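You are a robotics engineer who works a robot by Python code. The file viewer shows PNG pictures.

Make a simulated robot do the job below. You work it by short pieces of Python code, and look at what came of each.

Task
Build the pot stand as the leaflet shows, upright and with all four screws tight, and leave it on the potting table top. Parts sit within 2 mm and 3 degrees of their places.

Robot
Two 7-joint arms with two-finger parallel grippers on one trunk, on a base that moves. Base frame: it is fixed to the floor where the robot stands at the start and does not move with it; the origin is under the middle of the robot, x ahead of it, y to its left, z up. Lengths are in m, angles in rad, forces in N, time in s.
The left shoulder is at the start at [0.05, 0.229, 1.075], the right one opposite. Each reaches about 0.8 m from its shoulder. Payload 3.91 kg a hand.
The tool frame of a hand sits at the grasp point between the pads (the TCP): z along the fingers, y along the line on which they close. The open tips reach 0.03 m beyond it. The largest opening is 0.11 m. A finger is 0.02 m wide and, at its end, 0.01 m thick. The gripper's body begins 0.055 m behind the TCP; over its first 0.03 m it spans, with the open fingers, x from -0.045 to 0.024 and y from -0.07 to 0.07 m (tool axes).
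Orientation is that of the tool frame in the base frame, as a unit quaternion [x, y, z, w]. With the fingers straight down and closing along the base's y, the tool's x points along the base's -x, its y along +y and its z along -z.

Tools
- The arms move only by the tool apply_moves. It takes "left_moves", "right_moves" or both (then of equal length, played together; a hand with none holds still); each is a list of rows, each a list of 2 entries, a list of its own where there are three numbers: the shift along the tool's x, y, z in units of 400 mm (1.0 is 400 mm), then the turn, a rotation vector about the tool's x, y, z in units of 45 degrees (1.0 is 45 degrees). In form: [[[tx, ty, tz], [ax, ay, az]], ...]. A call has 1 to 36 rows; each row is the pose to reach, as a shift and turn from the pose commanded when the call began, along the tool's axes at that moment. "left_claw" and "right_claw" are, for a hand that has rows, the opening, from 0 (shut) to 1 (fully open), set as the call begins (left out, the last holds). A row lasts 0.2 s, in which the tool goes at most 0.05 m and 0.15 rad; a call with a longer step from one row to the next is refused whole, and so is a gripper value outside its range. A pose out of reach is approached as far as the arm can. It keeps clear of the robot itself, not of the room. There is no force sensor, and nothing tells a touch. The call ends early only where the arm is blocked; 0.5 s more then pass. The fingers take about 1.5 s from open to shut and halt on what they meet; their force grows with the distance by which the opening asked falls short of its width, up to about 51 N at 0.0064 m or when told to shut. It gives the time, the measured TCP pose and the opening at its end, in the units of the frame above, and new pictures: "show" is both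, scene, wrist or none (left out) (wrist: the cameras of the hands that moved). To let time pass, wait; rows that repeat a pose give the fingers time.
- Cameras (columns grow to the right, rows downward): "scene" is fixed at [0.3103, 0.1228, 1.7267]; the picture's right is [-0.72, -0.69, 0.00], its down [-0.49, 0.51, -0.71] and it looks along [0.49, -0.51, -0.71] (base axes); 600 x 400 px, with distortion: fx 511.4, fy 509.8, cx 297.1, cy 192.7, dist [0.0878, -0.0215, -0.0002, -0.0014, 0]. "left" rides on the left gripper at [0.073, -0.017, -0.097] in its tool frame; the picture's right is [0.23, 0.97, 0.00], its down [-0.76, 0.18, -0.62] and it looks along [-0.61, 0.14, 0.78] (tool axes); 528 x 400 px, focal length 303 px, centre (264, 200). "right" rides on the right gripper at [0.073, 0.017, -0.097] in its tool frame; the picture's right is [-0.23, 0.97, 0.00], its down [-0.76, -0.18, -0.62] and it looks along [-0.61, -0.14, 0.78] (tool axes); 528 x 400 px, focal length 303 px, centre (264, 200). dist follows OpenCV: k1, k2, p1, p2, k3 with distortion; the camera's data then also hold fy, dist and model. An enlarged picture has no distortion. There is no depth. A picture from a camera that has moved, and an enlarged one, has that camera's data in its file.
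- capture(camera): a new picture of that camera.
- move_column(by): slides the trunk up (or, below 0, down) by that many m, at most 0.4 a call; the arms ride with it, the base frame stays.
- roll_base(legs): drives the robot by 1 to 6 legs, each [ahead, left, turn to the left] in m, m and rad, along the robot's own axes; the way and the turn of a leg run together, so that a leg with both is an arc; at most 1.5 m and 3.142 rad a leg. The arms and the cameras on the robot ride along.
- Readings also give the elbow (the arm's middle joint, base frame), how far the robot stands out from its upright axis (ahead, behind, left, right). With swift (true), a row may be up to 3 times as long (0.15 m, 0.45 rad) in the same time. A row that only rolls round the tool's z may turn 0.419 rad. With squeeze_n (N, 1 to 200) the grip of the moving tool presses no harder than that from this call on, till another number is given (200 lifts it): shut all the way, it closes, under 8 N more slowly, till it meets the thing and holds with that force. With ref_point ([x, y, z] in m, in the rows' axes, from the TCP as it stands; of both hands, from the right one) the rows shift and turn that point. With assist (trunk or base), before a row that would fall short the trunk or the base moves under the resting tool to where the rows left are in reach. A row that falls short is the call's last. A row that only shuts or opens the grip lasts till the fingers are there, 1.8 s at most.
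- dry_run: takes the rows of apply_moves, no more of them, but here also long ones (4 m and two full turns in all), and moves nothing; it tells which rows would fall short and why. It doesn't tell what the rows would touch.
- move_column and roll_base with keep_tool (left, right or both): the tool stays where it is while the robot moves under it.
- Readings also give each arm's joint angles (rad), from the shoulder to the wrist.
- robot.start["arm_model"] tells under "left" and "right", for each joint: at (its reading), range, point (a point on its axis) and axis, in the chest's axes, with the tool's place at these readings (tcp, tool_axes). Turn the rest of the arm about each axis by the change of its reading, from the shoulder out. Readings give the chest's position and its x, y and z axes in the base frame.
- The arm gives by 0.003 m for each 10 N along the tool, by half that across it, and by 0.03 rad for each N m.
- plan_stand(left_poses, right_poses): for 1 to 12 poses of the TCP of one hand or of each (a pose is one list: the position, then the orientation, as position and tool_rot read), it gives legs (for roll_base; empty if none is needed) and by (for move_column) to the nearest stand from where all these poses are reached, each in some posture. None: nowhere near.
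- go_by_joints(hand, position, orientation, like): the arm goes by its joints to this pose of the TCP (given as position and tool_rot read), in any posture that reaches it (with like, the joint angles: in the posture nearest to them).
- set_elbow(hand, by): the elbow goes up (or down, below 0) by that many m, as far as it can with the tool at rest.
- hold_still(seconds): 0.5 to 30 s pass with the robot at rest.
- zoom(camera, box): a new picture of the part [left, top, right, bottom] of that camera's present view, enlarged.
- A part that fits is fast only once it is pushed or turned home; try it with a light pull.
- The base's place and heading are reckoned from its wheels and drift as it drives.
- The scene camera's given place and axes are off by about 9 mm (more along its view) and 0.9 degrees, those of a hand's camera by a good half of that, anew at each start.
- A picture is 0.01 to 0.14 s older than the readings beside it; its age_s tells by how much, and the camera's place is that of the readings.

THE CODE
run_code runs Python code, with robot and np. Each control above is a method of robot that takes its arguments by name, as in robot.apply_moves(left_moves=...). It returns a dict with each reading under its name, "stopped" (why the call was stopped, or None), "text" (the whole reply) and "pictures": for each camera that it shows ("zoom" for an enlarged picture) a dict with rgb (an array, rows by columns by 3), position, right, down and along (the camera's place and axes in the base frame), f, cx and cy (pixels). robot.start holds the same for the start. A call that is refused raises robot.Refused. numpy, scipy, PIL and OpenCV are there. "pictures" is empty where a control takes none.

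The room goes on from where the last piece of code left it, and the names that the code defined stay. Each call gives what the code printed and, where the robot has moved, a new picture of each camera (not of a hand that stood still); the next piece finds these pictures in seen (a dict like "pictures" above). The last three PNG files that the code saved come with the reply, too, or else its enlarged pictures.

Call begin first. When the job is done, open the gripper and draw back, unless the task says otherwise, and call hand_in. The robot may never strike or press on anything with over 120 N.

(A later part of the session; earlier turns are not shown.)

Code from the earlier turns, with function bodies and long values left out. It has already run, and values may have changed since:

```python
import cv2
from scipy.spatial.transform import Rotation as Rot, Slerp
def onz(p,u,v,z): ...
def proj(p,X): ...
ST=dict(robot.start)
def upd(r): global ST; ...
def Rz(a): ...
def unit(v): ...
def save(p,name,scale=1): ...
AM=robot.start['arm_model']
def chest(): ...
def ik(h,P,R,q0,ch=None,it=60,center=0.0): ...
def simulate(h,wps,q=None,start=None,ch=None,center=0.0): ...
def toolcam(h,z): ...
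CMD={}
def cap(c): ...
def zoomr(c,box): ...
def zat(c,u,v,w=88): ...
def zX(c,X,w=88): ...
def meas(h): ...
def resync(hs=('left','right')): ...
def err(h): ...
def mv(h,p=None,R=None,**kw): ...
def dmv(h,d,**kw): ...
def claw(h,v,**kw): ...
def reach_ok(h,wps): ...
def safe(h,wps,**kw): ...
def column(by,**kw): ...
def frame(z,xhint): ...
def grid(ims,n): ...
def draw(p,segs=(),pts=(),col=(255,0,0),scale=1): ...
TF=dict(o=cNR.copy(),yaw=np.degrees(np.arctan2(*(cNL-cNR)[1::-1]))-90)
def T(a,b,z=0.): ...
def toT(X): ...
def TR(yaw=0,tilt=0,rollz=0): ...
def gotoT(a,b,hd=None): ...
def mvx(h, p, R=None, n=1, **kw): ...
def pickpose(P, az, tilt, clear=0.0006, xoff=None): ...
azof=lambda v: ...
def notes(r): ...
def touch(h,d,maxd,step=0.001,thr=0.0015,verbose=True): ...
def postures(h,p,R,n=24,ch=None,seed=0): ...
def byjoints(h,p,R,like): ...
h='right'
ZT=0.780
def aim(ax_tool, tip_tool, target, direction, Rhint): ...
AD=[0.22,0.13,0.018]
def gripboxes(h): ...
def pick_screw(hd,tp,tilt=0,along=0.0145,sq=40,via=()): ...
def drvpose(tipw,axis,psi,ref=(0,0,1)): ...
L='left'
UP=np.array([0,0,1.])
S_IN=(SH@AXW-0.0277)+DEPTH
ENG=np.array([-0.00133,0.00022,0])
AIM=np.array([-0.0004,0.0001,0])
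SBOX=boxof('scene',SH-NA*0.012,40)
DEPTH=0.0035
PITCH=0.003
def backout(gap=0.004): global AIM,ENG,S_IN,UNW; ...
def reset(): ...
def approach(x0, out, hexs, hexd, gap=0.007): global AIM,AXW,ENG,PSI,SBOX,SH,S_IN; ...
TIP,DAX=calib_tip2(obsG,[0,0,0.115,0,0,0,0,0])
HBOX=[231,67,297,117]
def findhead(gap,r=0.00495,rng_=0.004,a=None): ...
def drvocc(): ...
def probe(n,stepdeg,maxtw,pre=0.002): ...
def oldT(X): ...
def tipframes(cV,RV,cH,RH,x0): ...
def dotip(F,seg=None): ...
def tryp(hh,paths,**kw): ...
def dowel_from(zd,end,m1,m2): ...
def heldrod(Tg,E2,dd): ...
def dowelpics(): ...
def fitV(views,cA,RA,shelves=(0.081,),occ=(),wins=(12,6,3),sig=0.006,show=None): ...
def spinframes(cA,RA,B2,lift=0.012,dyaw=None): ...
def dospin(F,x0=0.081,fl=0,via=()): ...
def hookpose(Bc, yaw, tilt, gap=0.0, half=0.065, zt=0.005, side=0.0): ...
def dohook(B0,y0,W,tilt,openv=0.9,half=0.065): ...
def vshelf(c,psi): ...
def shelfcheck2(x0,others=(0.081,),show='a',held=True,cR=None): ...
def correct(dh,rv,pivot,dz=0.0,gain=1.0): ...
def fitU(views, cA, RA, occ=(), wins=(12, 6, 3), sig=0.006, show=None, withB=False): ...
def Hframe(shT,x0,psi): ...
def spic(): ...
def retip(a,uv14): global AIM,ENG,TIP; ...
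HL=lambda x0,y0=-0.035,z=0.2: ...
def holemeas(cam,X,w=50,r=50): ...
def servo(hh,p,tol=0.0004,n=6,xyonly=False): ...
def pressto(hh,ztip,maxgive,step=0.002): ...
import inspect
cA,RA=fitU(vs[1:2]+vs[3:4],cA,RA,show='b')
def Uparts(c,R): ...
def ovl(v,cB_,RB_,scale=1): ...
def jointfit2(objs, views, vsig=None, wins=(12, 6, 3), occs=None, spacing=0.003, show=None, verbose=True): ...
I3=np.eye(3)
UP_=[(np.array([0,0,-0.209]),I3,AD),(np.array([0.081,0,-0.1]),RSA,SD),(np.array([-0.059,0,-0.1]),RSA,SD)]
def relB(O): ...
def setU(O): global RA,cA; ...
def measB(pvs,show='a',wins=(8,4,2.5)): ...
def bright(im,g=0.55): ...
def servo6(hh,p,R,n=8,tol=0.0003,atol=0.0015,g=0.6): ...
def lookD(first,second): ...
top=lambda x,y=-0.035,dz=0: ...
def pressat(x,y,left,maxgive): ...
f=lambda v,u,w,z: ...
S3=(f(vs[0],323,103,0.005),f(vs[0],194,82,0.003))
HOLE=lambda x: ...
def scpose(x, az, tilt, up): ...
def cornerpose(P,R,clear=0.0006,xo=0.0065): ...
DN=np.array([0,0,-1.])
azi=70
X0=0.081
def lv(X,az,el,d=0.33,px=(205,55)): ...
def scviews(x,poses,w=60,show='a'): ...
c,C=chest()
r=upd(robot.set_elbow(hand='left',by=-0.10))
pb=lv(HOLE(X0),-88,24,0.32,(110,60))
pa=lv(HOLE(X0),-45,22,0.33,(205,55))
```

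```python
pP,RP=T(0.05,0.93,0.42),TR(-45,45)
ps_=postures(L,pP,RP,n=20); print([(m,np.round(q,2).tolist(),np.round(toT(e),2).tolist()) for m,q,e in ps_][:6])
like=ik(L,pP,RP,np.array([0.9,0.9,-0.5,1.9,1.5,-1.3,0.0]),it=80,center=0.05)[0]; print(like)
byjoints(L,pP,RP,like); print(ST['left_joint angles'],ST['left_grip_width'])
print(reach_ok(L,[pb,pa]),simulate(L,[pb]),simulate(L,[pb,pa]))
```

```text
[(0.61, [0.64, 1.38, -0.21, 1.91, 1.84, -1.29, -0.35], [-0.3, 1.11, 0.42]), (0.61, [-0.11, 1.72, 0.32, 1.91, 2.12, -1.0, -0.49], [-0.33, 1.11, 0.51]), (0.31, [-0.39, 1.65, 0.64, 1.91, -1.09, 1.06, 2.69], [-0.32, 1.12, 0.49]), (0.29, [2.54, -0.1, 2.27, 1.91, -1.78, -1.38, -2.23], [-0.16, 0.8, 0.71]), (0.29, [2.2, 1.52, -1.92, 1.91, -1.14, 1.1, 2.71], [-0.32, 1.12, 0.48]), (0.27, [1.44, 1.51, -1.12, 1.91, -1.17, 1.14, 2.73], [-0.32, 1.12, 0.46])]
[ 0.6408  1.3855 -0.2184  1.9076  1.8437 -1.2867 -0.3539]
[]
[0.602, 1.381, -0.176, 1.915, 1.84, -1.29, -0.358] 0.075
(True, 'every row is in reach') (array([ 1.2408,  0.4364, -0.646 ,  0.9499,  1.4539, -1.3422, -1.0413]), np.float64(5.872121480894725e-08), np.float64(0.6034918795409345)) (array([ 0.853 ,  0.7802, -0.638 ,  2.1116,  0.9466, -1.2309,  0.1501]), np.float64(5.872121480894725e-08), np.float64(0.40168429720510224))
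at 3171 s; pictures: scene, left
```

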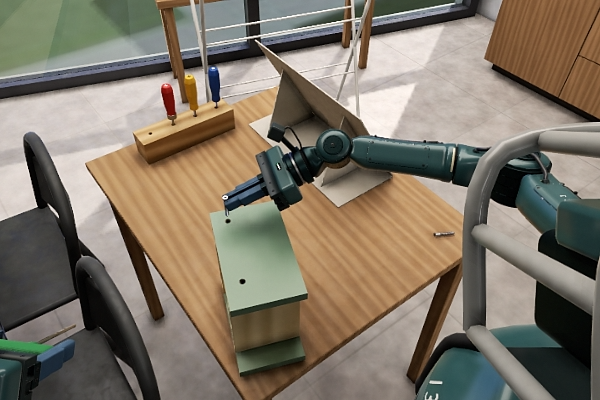

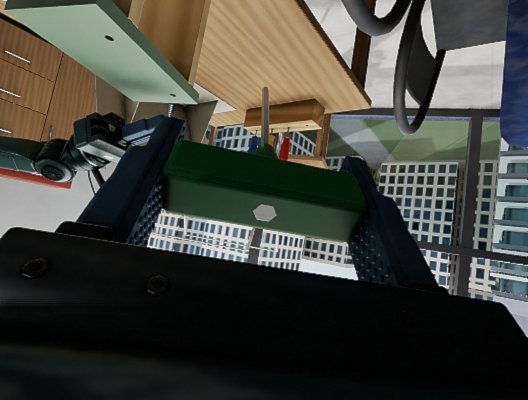

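```python
for pv in (pa,pb): print(np.round(RA.T@(pv[0]+pv[1]@TIP-cA),3))
zs=scviews(X0,[pb,pa])
```

```text
[0.012 0.111 0.278]
[0.129 0.17  0.267]
at 3177 s; pictures: scene, left, a.png
```

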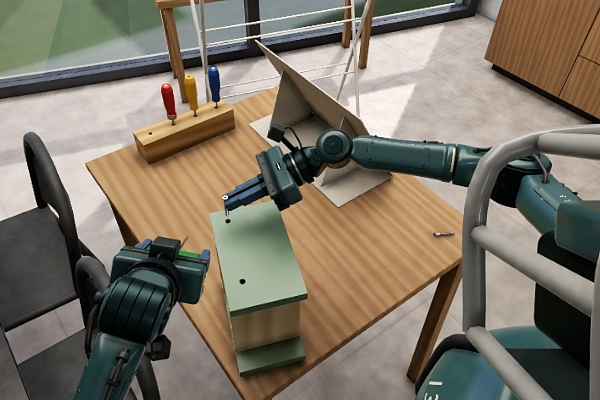

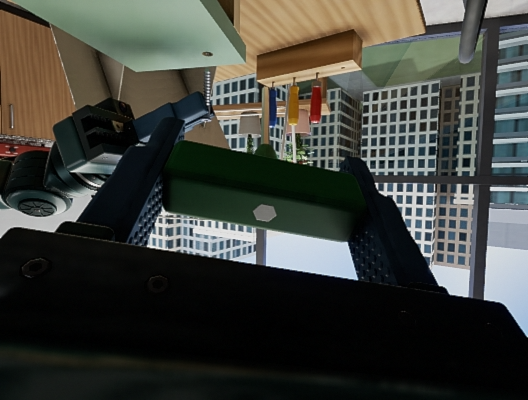

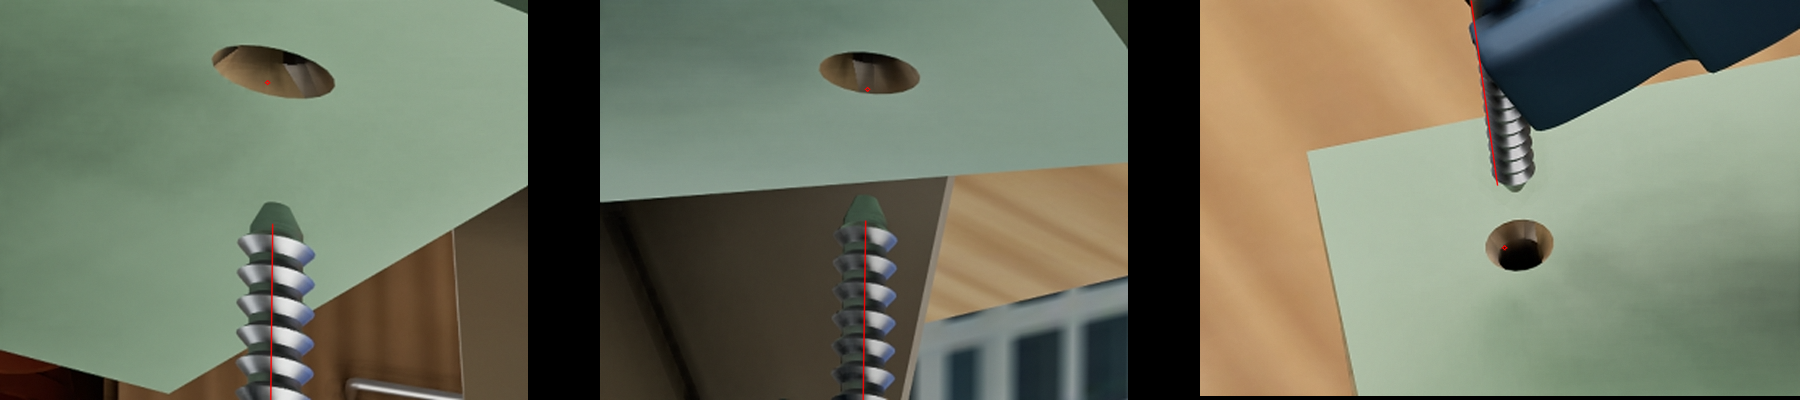

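```python
p_start=meas(h)[0].copy(); dmv(h,[0,0,-0.011],step=0.004); print(servo(h,p_start+[0,0,-0.011],xyonly=True))
z1=zX(L,HOLE(X0)+[0,0,0.012],70)
e,hit=touch(h,DN,0.017,step=0.0017,thr=0.002); print((meas(h)[0]-p_start)*1000,hit)
z2=zX(L,HOLE(X0)+[0,0,0.012],70); z3=zX(L,HOLE(X0)+[0,0,0.012],250)
save(grid([z1['rgb'],z2['rgb'],z3['rgb']],3),'a')
```

```text
[ 0.4 -1.1  1.2]
touch [-1.2, -1.4, -0.4, -0.1, 0.5, 0.7, -2.2, -1.2, -0.1, -0.2] at [ 0.8053 -0.2327  1.0461]
[ -0.2588   0.7261 -26.9578] False
at 3194 s; pictures: scene, right, a.png
```

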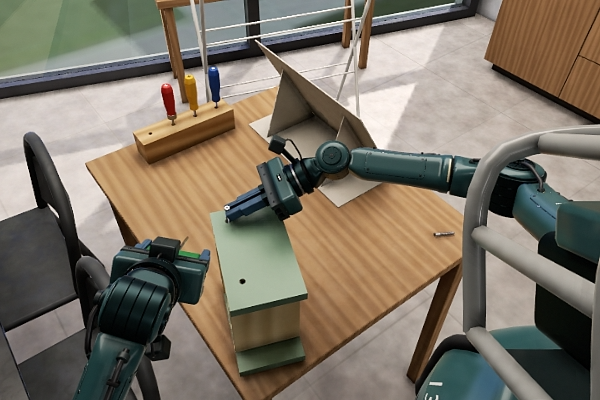

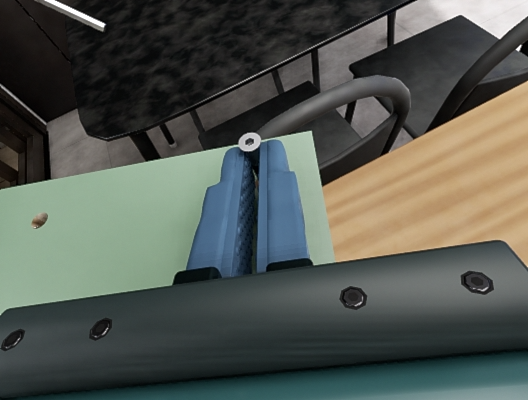

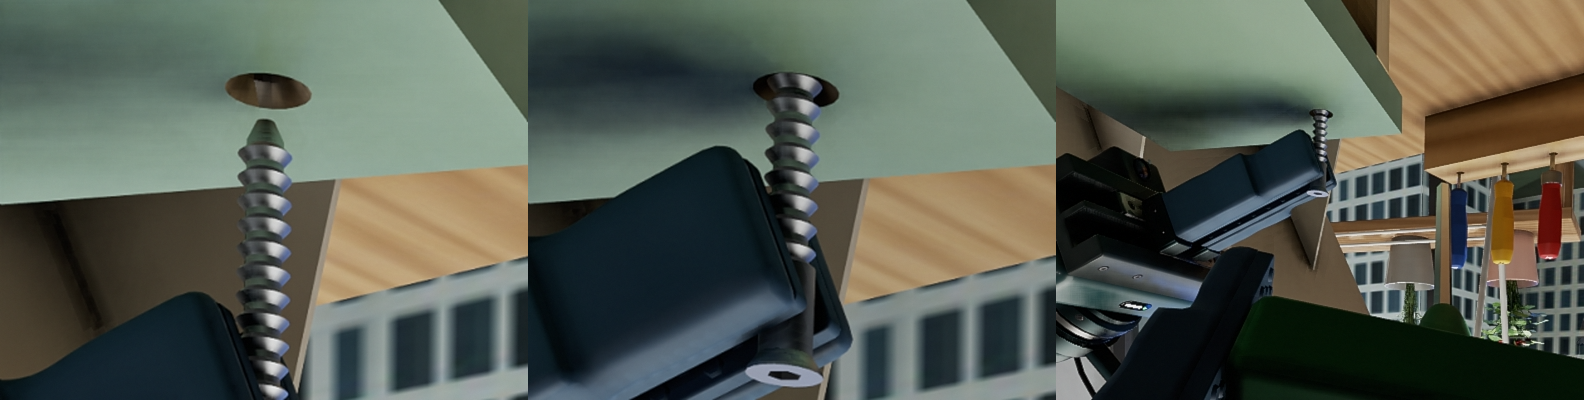

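```python
e,hit=touch(h,DN,0.0045,step=0.0015,thr=0.0022); print((meas(h)[0]-p_start)*1000,hit)
if hit: dmv(h,[0,0,e])
claw(h,0.2); z2=zX(L,HOLE(X0)+[0,0,0.015],70)
back=-(Rz(TF['yaw']+azi)@[1,0,0]); dmv(h,back*0.03+[0,0,0.02],step=0.01); dmv(h,back*0.03+[0,0,0.04])
z3=zX(L,HOLE(X0)+[0,0,0.015],70); z4=zX('scene',HOLE(X0)+[0,0,0.015],50)
save(grid([z2['rgb'],draw(z3,pts=[HOLE(X0)+[0,0,k] for k in (-0.0015,0.0185,0.0285)]),z4['rgb']],3),'a')
```

```text
touch [0.1, 0.1, 1.1] at [ 0.8056 -0.2327  1.0428]
[ -0.0335   0.7603 -30.3093] False
at 3202 s; pictures: scene, right, a.png
```

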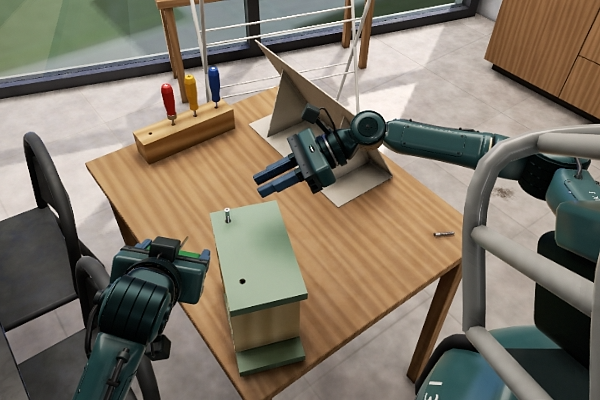

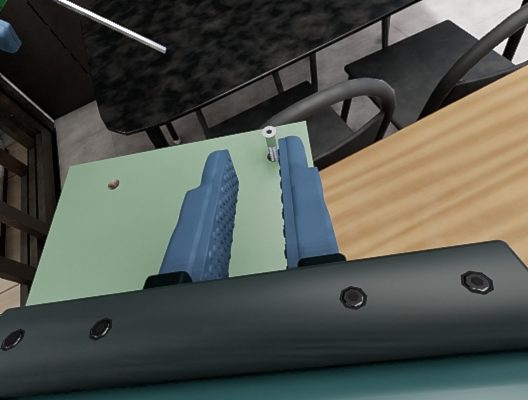

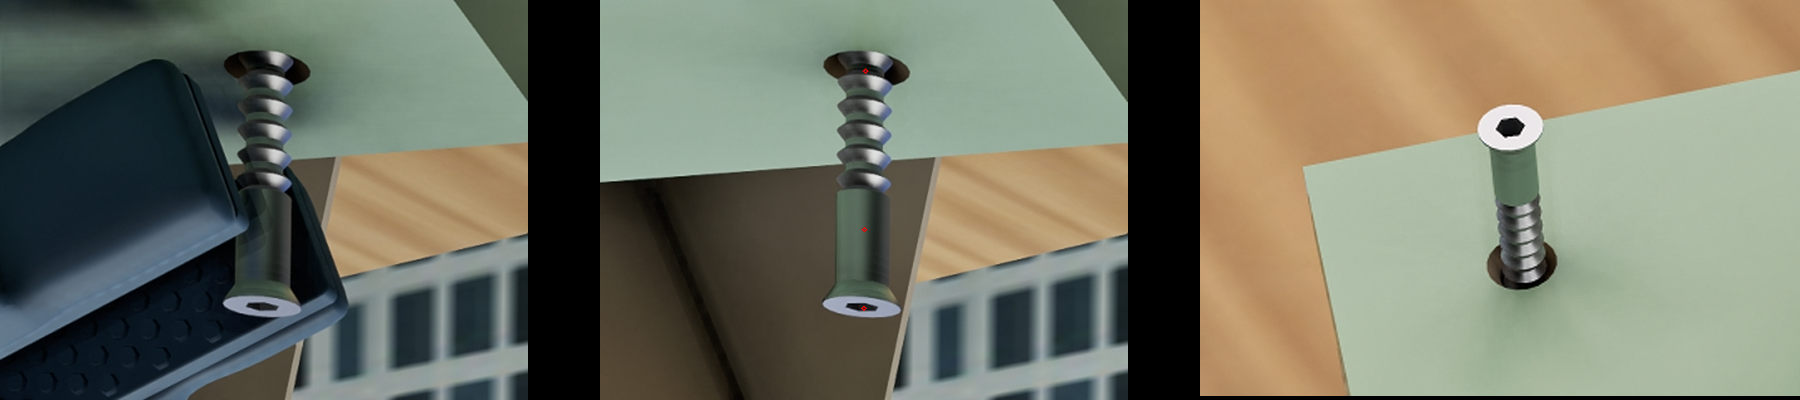

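```python
safe(h,[(T(0.14,0.42,0.33),TR(azi-180,-40)),(T(0.11,0.32,0.29),TR(-110,0)),(T(0.07,0.16,0.2),TR(-112,12))])
u=unit(S3[1]-S3[0]); p,R=pickpose(S3[0]+u*0.013,azof(u),20,xoff=0.004)
print(reach_ok(h,[(p+[0,0,0.05],R),(p,R)]),simulate(h,[(p+[0,0,0.05],R),(p,R)]),chest()[0])
```

```text
(True, 'every row is in reach') (array([ 1.3014,  0.8073, -2.0615,  1.0009,  1.4971, -1.1291,  2.3756]), np.float64(3.5882934810264563e-09), np.float64(0.5005185279393674)) [ 0.1981 -0.1243  1.2439]
at 3205 s; pictures: scene, right
```

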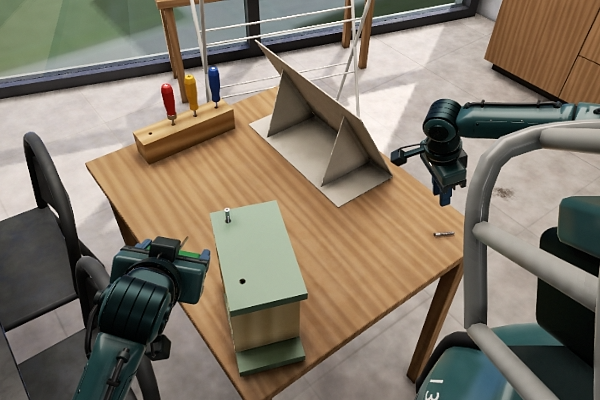

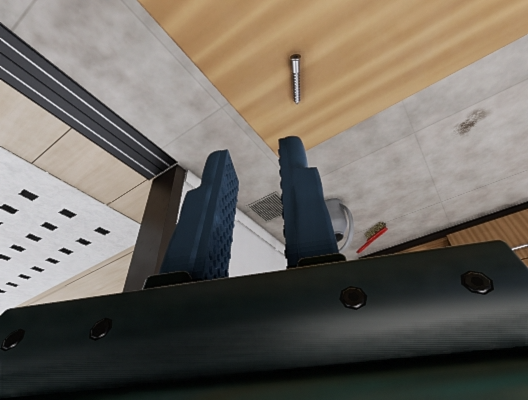

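```python
safe(h,[(p+[0,0,0.045],R)],claw=0.3); z=zX(h,(S3[0]+S3[1])/2,130); save(draw(z,[S3],list(S3),scale=1.5),'a')
```

```text
at 3207 s; pictures: scene, right, a.png
```

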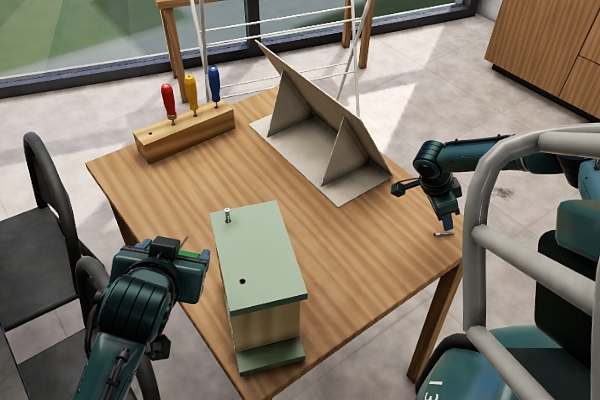

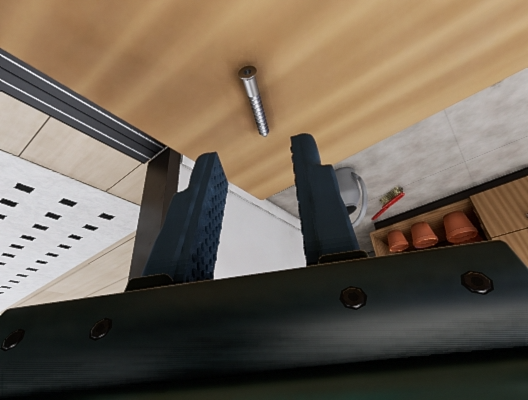

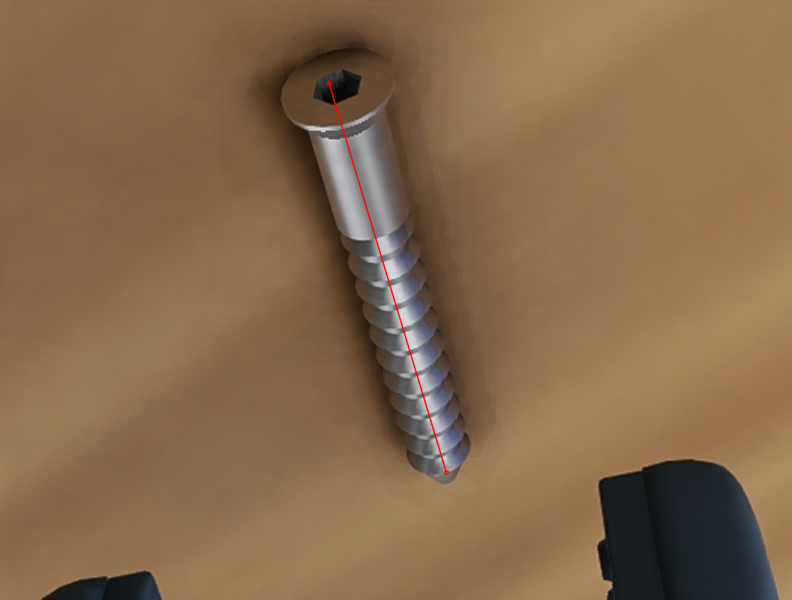

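```python
S3=(onz(z,338/1.5,87/1.5,ZT+0.005),onz(z,446/1.5,476/1.5,ZT+0.003))
ax_,hh_=pick_screw(S3[0],S3[1],tilt=20,along=0.013,sq=40)
print(ax_,hh_); shd=hh_; stip=hh_+ax_*0.052
z=zat(h,255,150,160); pm,Rm=meas(h); save(draw(z,[(pm+Rm@shd,pm+Rm@stip)],scale=1.0),'a')
X0=-0.059
pb=lv(HOLE(X0),-100,24,0.32,(110,60)); pa=lv(HOLE(X0),-58,22,0.33,(205,55))
print(reach_ok(L,[pb,pa]),simulate(L,[pb,pa]),[np.round(RA.T@(pv[0]+pv[1]@TIP-cA),3) for pv in (pa,pb)])
for azi in (75,85,95):
    pj,Rj=aim(ax_,stip,HOLE(X0)+[0,0,0.015],DN,TR(azi,68,180))
    w=[(T(0.08,0.16,0.2),TR(-110,10)),(T(0.11,0.32,0.29),TR(azi-180,0)),(T(0.11,0.45,0.32),TR(azi-180,-40)),(pj+[0,0,0.02],Rj),(pj-[0,0,0.03],Rj)]
    print(azi,reach_ok(h,w),simulate(h,w))
```

```text
touch [1.1, 0.8, 0.4, 1.2, 2.2] at [ 0.6107 -0.6584  0.8112]
tip z 0.7796 xy err [0.9059 0.963 ]
width 0.0053 0.0053
[-0.9238  0.      0.3829] [0.0163 0.     0.0231]
(True, 'every row is in reach') (array([ 0.4922,  1.3467, -0.3423,  2.3158,  1.5376, -0.8698, -0.223 ]), np.float64(2.4279632112764955e-08), np.float64(0.19751727896836746)) [array([-0.109,  0.124,  0.278]), array([0.016, 0.157, 0.267])]
75 (True, 'every row is in reach') (array([ 1.277 ,  0.6883, -1.5742,  1.7838,  1.896 , -0.313 ,  2.5032]), np.float64(4.678705436977808e-08), np.float64(0.3638446615821511))
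85 (True, 'every row is in reach') (array([ 1.2145,  0.6415, -1.4568,  1.637 ,  2.2191, -0.5613,  2.0851]), np.float64(8.358487899613009e-08), np.float64(0.49760704850413173))
95 (True, 'every row is in reach') (array([ 1.2275,  0.5697, -1.4354,  1.4676,  2.3857, -0.7966,  1.8558]), np.float64(5.526782383585269e-08), np.float64(0.4706094119718909))
at 3222 s; pictures: scene, right, a.png
```

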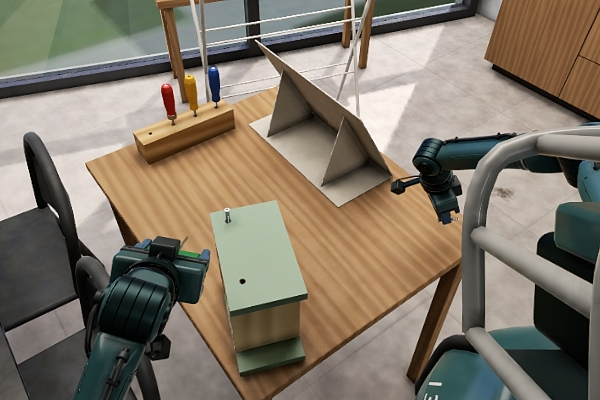

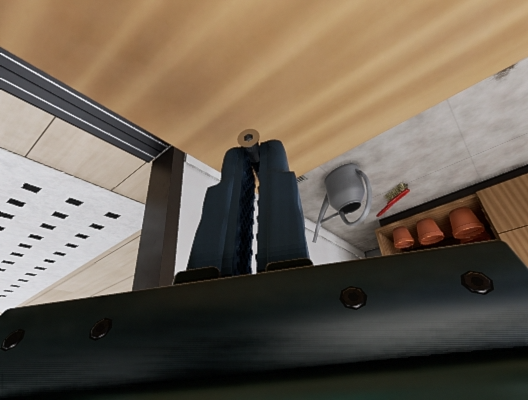

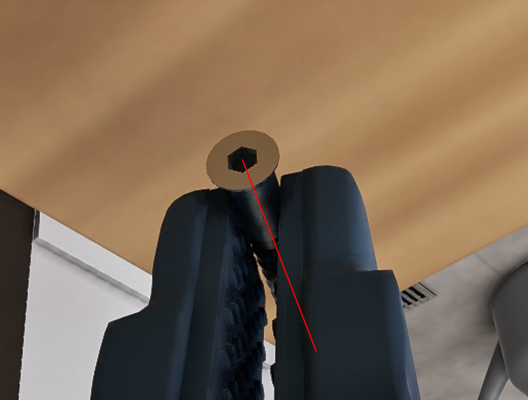

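```python
azi=82; safe(L,[pb])
pj,Rj=aim(ax_,stip,HOLE(X0)+[0,0,0.012],DN,TR(azi,68,180))
safe(h,[(T(0.08,0.16,0.2),TR(-110,10)),(T(0.11,0.32,0.29),TR(azi-180,0)),(T(0.11,0.45,0.33),TR(azi-180,-40)),(pj+[0,0,0.025],Rj)])
mvx(h,pj,Rj,step=0.01); print(err(h),ST['right_grip_width'])
zs=scviews(X0,[None,pa])
```

```text
(array([ 0.2944, -0.1168,  1.0866]), array([-6.7324,  1.3964,  1.8088])) 0.0053
at 3233 s; pictures: scene, right, left, a.png
```

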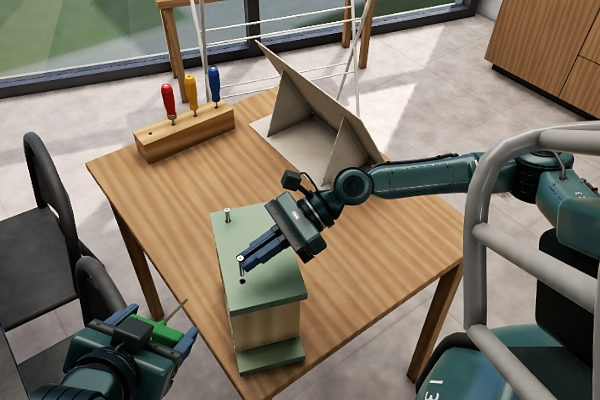

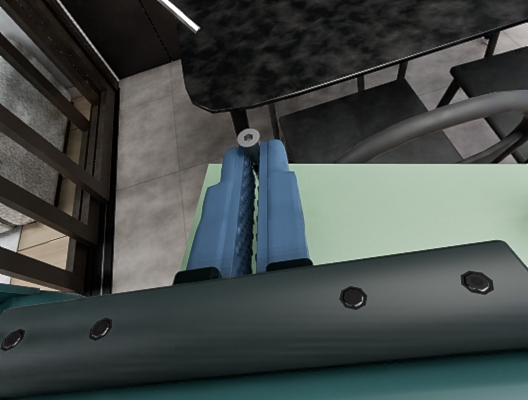

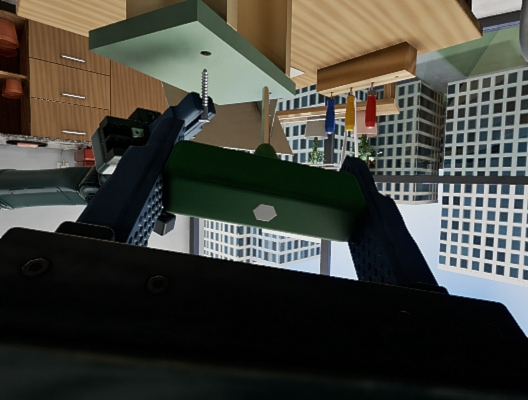

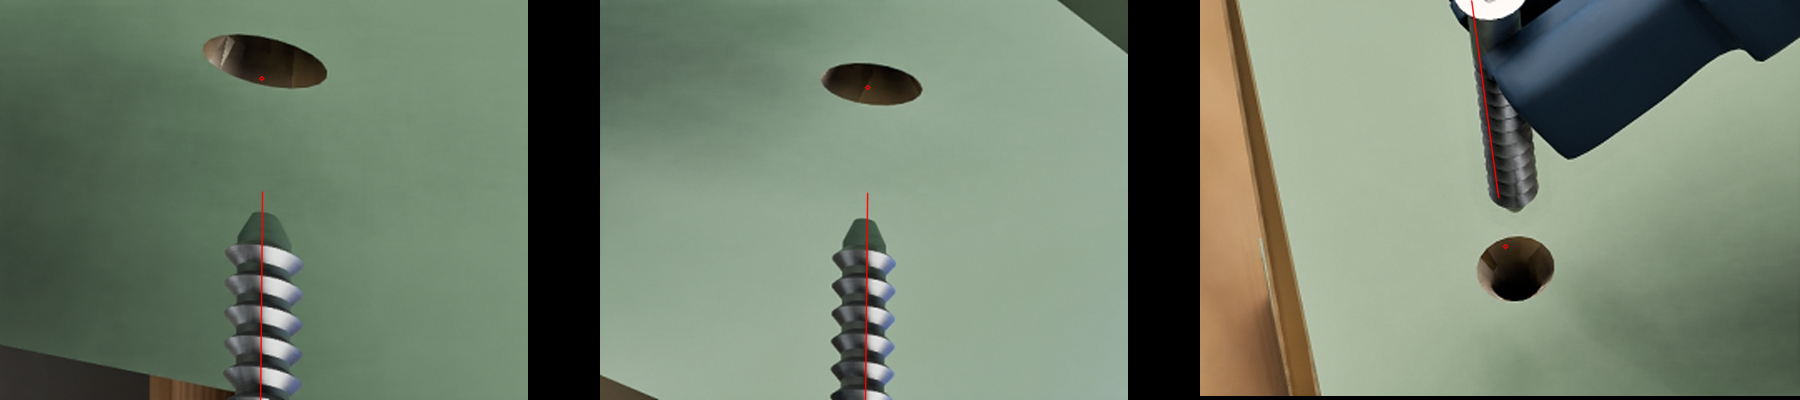

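```python
p_start=meas(h)[0].copy(); dmv(h,np.array([0,0,-0.011])+RA@[0,0.0005,0],step=0.004)
z1=zX(L,HOLE(X0)+[0,0,0.012],70)
e,hit=touch(h,DN,0.020,step=0.002,thr=0.0025); print((meas(h)[0]-p_start)*1000,hit)
z2=zX(L,HOLE(X0)+[0,0,0.012],70); z3=zX(L,HOLE(X0)+[0,0,0.012],250)
save(grid([z1['rgb'],z2['rgb'],z3['rgb']],3),'a')
```

```text
touch [0.2, 0.2, -0.0, -1.4, -1.0, -1.0, -0.4, -1.1, -1.0, -1.2] at [ 0.6873 -0.169   1.0421]
[  0.3216   0.3515 -30.9255] False
at 3245 s; pictures: scene, right, a.png
```

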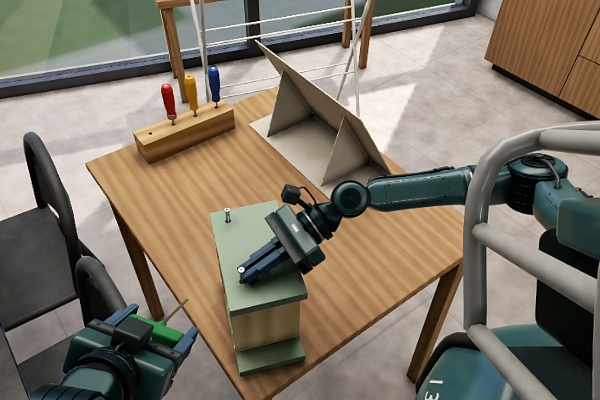

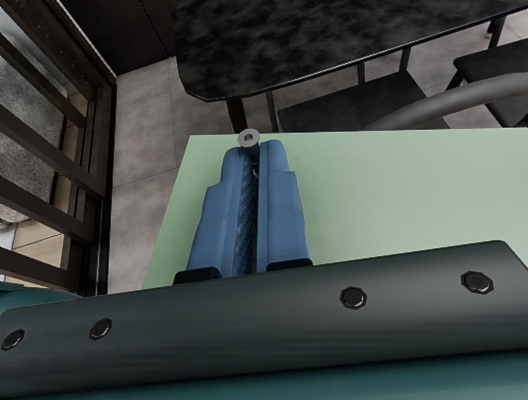

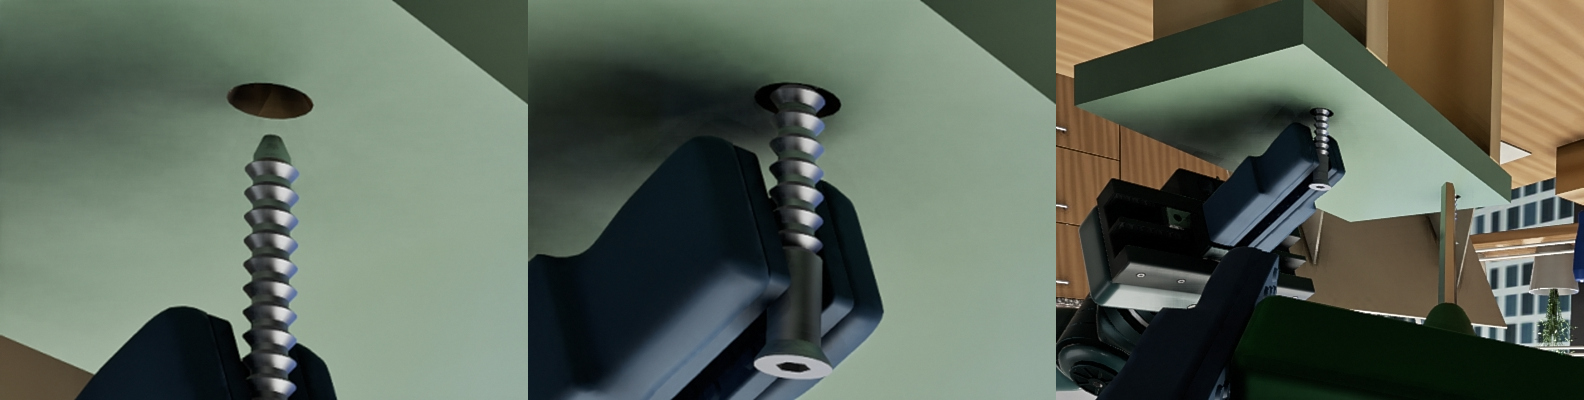

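```python
e,hit=touch(h,DN,0.002,step=0.002,thr=0.0022)
claw(h,0.2)
back=-(Rz(TF['yaw']+azi)@[1,0,0]); dmv(h,back*0.03+[0,0,0.02],step=0.01); dmv(h,back*0.04+[0,0,0.04])
z3=zX(L,HOLE(X0)+[0,0,0.015],70); z4=zX('scene',HOLE(0.011)+[0,0,0.015],130)
save(grid([draw(z3,pts=[HOLE(X0)+[0,0,k] for k in (-0.0015,0.0185,0.0285)]),z4['rgb']],2),'a')
c,C=chest(); REF=Rz(TF['yaw'])@np.array([-1.,0,0])
Rhold=Rz(azof(RA[:,1])-TF['yaw'])@TR(0,90,-90); phold=cA+RA@[0.011,-0.05,0.209]
q0=np.array([1.3,0.5,-1.2,1.6,1.3,-1.5,0.0])
for a_,b_ in [(-0.40,0.50),(-0.36,0.50),(-0.32,0.50),(-0.32,0.42),(-0.30,0.56),(-0.36,0.42)]:
    ch=(T(a_,b_,1.27-ZT),C); out=[]
    for x in (0.081,-0.059):
        for up in (0.04,0.0):
            p,R=drvpose(HOLE(x)+[0,0,up],DN,0,ref=REF); q,e,m=ik(L,p,R,q0,ch=ch,it=80,center=0.05); out.append((round(float(e),3),round(float(m[:6].min()),2)))
    qr,e,m=ik(h,phold,Rhold,np.array([1.7,0.8,-2.1,1.7,-2.2,-0.55,2.2]),ch=ch,it=80,center=0.05)
    print(a_,b_,out,np.round(q,2),'hold',round(e,3),round(m.min(),2))
```

```text
touch [-0.2] at [ 0.6872 -0.1698  1.0399]
-0.4 0.5 [(0.0, 0.24), (0.0, 0.29), (0.0, 0.23), (0.0, 0.27)] [ 1.57  0.51 -1.41  1.54  1.57 -1.74  1.02] hold 0.0 0.59
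-0.36 0.5 [(0.0, 0.22), (0.0, 0.27), (0.0, 0.24), (0.0, 0.27)] [ 1.57  0.58 -1.41  1.73  1.6  -1.73  1.14] hold 0.0 0.66
-0.32 0.5 [(0.0, 0.23), (0.0, 0.27), (0.0, 0.24), (0.0, 0.27)] [ 1.57  0.64 -1.41  1.9   1.62 -1.73  1.26] hold 0.0 0.72
-0.32 0.42 [(0.0, 0.22), (0.0, 0.27), (0.0, 0.2), (0.0, 0.25)] [ 1.53  0.87 -1.36  1.95  1.62 -1.76  1.08] hold 0.0 0.85
-0.3 0.56 [(0.0, 0.24), (0.0, 0.28), (0.0, 0.26), (0.0, 0.29)] [ 1.59  0.47 -1.43  1.89  1.64 -1.71  1.41] hold 0.0 0.63
-0.36 0.42 [(0.0, 0.22), (0.0, 0.27), (0.0, 0.21), (0.0, 0.25)] [ 1.55  0.79 -1.37  1.78  1.59 -1.75  0.98] hold 0.0 0.77
at 3250 s; pictures: scene, right, a.png
```

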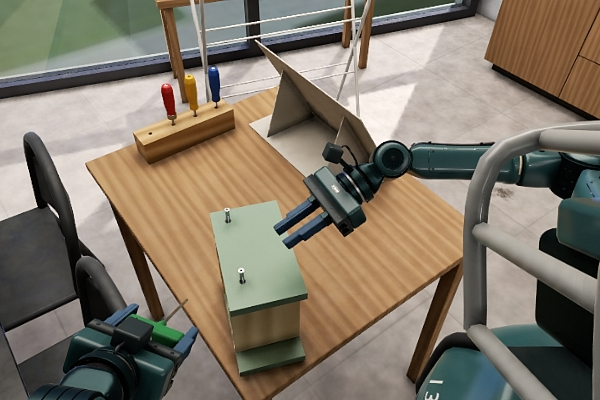

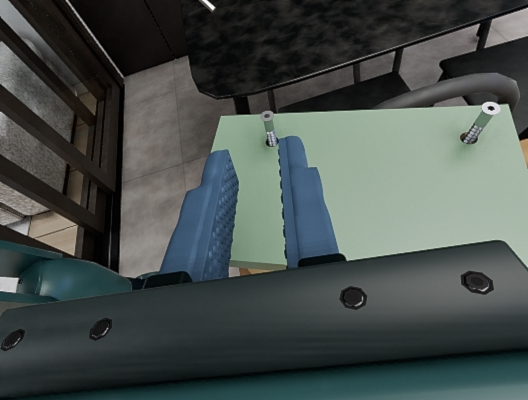

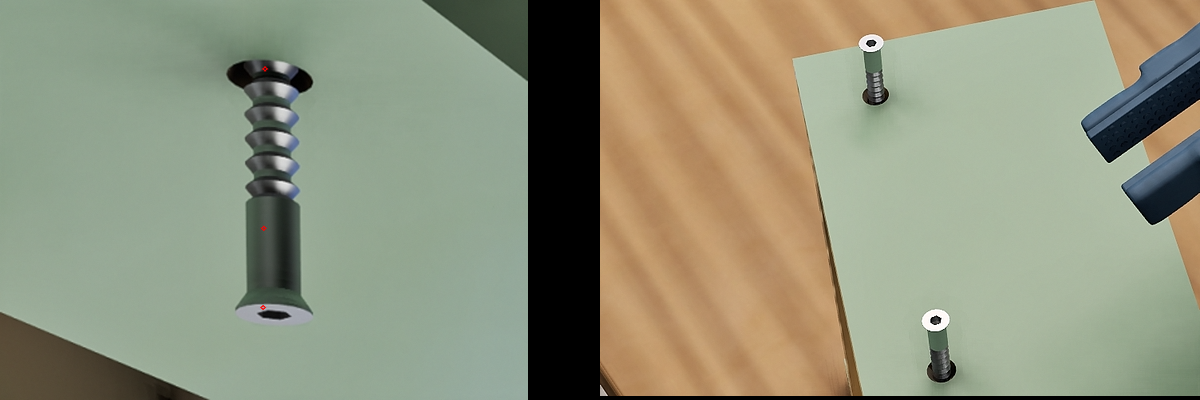

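```python
import dis
def brief(fn):
    print(fn.__name__,' '.join((str(i.argrepr) if i.argrepr else '')+('' if i.opname.startswith('LOAD') else '<'+i.opname[:7]+'>') for i in dis.get_instructions(fn) if i.opname not in('PUSH_NULL','RESUME','CACHE','POP_TOP')))
brief(approach); brief(backout)
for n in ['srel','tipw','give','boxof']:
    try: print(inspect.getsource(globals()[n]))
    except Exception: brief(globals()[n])
print(DEPTH,S_IN,UNW,AIM,ENG,SBOX,PITCH,UP)
```

```text
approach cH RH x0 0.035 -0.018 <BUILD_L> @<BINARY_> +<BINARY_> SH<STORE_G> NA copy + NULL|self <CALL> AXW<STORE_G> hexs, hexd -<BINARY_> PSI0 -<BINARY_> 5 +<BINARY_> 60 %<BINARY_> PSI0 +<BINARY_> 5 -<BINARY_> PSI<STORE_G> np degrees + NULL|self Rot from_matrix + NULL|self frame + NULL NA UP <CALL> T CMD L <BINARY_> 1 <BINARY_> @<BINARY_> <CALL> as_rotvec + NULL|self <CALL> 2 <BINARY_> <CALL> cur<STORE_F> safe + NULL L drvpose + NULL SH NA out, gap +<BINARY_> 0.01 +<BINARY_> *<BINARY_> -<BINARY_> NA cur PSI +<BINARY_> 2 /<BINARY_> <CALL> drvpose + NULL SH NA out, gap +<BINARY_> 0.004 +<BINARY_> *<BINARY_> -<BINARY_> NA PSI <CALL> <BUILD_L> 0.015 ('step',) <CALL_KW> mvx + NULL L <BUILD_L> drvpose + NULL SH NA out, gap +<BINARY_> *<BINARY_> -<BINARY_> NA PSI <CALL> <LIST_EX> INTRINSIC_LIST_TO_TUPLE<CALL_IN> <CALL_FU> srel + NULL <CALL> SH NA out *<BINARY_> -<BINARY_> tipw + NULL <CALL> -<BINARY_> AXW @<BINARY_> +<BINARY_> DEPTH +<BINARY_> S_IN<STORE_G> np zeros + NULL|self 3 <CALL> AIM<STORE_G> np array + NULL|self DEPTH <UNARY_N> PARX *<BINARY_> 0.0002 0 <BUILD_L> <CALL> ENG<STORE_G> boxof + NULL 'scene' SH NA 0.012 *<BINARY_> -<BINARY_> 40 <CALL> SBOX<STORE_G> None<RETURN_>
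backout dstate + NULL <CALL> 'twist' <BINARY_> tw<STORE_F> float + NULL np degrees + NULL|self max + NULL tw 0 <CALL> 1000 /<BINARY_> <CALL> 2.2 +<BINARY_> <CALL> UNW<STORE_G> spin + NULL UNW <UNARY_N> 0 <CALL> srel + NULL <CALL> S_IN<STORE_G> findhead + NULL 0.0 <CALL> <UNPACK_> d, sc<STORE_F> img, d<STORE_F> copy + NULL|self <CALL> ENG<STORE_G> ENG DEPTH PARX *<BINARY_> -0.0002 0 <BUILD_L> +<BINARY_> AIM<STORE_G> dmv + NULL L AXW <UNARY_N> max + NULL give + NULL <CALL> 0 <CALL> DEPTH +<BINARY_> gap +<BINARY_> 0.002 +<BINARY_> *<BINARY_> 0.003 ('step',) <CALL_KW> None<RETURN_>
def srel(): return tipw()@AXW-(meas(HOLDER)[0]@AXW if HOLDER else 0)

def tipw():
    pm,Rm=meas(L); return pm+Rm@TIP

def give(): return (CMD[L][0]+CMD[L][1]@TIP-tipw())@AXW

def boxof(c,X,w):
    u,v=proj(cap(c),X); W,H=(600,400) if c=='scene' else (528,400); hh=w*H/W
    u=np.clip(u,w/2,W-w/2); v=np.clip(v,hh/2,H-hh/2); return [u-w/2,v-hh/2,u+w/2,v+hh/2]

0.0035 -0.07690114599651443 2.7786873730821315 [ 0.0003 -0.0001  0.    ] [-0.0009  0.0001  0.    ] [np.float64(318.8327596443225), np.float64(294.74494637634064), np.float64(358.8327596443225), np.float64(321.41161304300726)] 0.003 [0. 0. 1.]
at 3250 s; pictures: none, as the robot has not moved
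```

```python
safe(L,[(CMD[L][0]+[0,0,0.06],CMD[L][1]),(T(0.02,0.86,0.44),TR(-45,30))])
safe(h,[(T(0.06,0.42,0.32),TR(75,80,150)),(T(0.05,0.42,0.26),TR(70,90,90))],claw=0.45)
column(1.27-chest()[0][2]); r=gotoT(-0.35,0.50)
print(toT(meas(h)[0]),toT(meas(L)[0]),ST['right_joint angles'],ST['left_joint angles'])
UB=UP_+[(np.array([0,0,0.009]),I3,AD)]
def fitUB(views,occs,show='a',sig=0.005,wins=(14,7,3)):
    O,V=jointfit2([dict(c=cA+RA@[0,0,0.2],R=RA,parts=UB,sig=[sig,sig,0.001,0.002,0.002,0.02])],views,occs=occs,show=show,wins=wins)
    print('moved',(O[0][0]-cA-RA@[0,0,0.2])*1000,np.degrees(Rot.from_matrix(O[0][1]@RA.T).as_rotvec())); return O
vs=[cap(L),cap(h)]; oc=[gripboxes(h)+drvocc()]*2
safe(L,[(T(0.17,0.66,0.45),TR(-30,0))]); vs.append(cap(L)); oc.append(gripboxes(h)+drvocc())
O=fitUB(vs,oc)
```

```text
[0.0976 0.3383 0.2905] [0.0696 0.7778 0.4688] [0.195, 0.906, -0.443, 1.845, 2.449, -0.723, 0.021] [1.124, 1.122, -0.499, 2.028, 1.67, -1.73, 0.047]
joint n 1196 med 0.19 inl 0.89
moved [-1.3389  1.8037 -0.8318] [-0.002   0.0145  0.0207]
at 3261 s; pictures: scene, right, left, a.png
```

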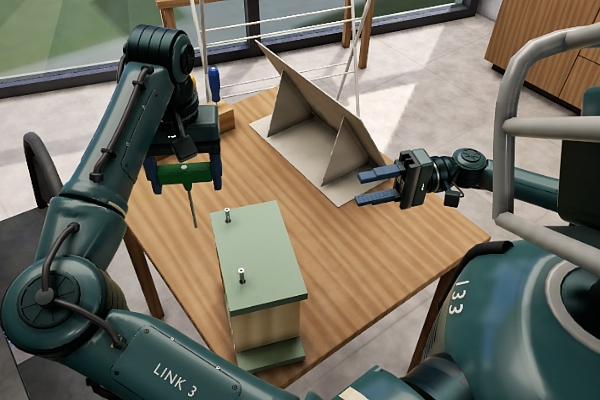

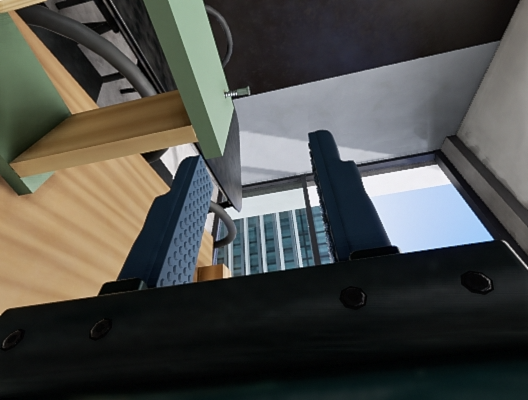

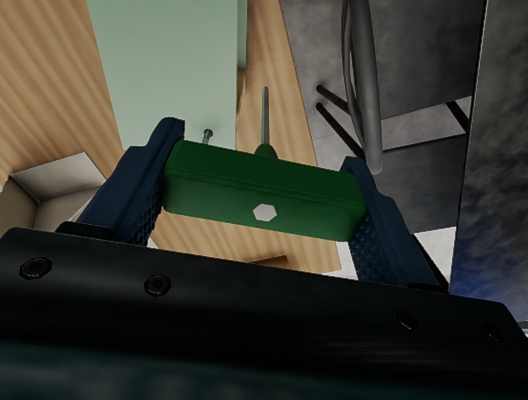

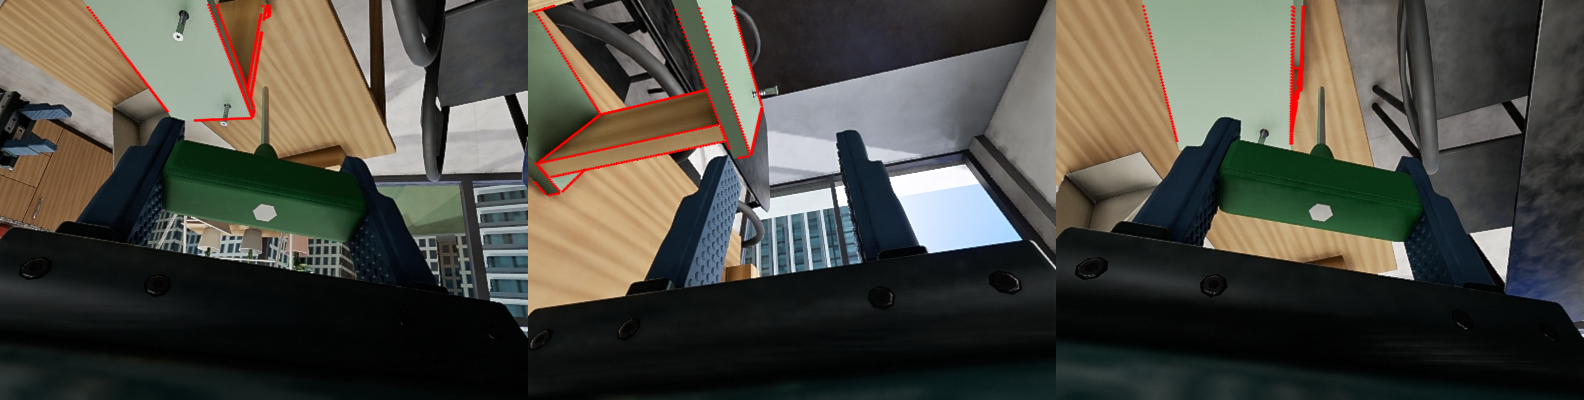

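```python
setU(O); cA[2]=ZT+0.018-0.001
Rhold=Rz(azof(RA[:,1])-TF['yaw'])@TR(0,90,90); phold=cA+RA@[0.011,-0.038,0.209]
pre=phold-Rhold[:,2]*0.085
print(reach_ok(h,[(pre,Rhold),(phold,Rhold)]),simulate(h,[(pre,Rhold),(phold,Rhold)]))
mvx(h,pre,Rhold,step=0.02)
z=[zX(h,cA+RA@[x,-0.065,0.2],90) for x in (-0.059,0.081)]+[cap(h)]
save(grid([bright(k['rgb'],0.7) for k in z],3),'a')
```

```text
(True, 'every row is in reach') (array([ 0.4587,  0.4254, -0.8526,  1.5804,  2.1423, -0.4397,  0.048 ]), np.float64(1.1531569562508239e-07), np.float64(0.47588464171553824))
at 3265 s; pictures: scene, right, a.png
```

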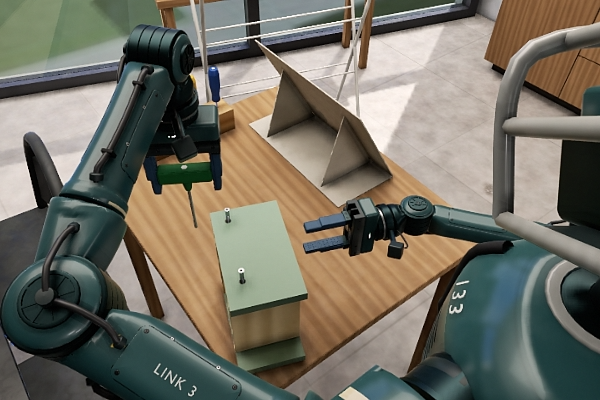

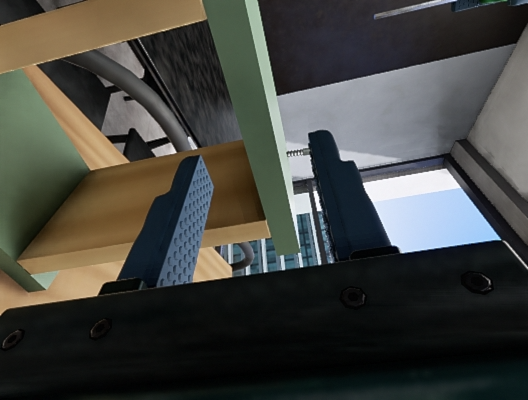

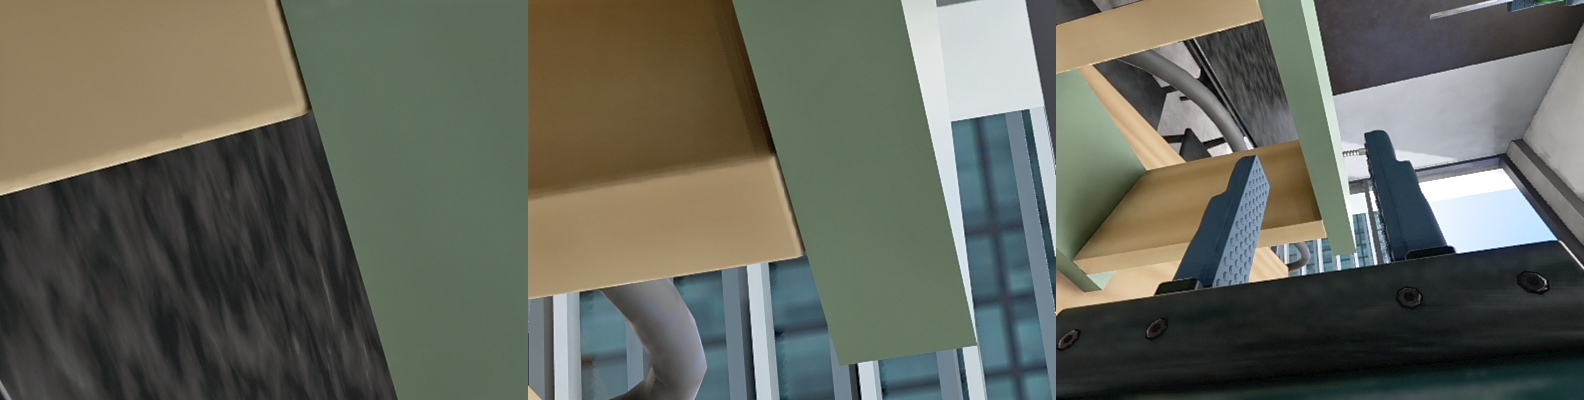

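```python
mv(h,CMD[h][0]+(phold-pre)+[0,0,-0.001],step=0.015); e0=err(h); w=claw(h,0,squeeze_n=200); print(w,e0,err(h))
dmv(h,[0,0,-0.003],step=0.002); print(err(h)); HM0=meas(h)
UP=REF.copy(); NA=DN.copy(); AXW=DN.copy()
def drvpose(tipw,axis,psi,ref=None):
    R0=frame(axis,UP if ref is None else ref); Rf=frame(DAX,[1,0,0])
    R=R0@Rz(psi)@Rf.T
    return np.array(tipw)-R@TIP,R
X0=0.081; SH=HOLE(X0)
safe(L,[drvpose(SH+[0,0,0.075],DN,0)]); mvx(L,*drvpose(SH+[0,0,0.042],DN,0),step=0.01)
print(ST['left_joint angles'],chest()[0],err(h))
for ps in (-240,-215,100,120):
    w=[drvpose(SH+[0,0,0.042],DN,k) for k in np.linspace(0,ps,5)[1:]]; print(ps,reach_ok(L,w)[0],simulate(L,w))
a=zoomr(L,HBOX); a2=zX(L,SH+[0,0,0.03],30); zs=zX('scene',SH+[0,0,0.03],25)
tc=toolcam(L,a); ia=a['rgb'].copy(); cv2.circle(ia,tuple(np.round(proj(tc,TIP)).astype(int).tolist()),2,(255,0,0),-1)
save(grid([ia,draw(a2,pts=[SH+[0,0,0.03]]),zs['rgb']],3),'a')
```

```text
0.018 (array([ 1.1924, -0.7911, -1.2858]), array([ 0.5459, -3.6254,  0.4647])) (array([ 1.1909, -0.5242,  0.4032]), array([ 1.2707, -2.6507,  0.992 ]))
(array([ 1.2133, -0.3247,  3.2986]), array([ 2.0821, -3.2419,  0.385 ]))
[1.703, 0.204, -1.501, 0.991, 1.623, -1.721, 0.789] [ 0.2356 -0.2119  1.2744] (array([ 1.3985, -0.4576,  3.4952]), array([ 1.0931, -2.6512,  0.7983]))
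-240 False (array([ 2.3928, -0.3252, -2.5656,  1.1448,  2.8623, -1.1312,  3.002 ]), np.float64(0.5948350807660256), np.float64(0.0))
-215 False (array([ 2.3623, -0.2393, -2.5656,  1.1489,  2.8623, -1.113 ,  3.002 ]), np.float64(0.44473741261371563), np.float64(0.0))
100 True (array([ 1.6934,  0.2119, -1.4817,  1.0108,  1.6093, -1.7274, -0.9462]), np.float64(1.1051739120961501e-08), np.float64(0.27970559331581457))
120 True (array([ 1.6914,  0.2148, -1.4778,  1.0149,  1.6079, -1.7287, -1.2938]), np.float64(1.0858100878207711e-08), np.float64(0.2784553873482829))
at 3275 s; pictures: scene, right, left, a.png
```

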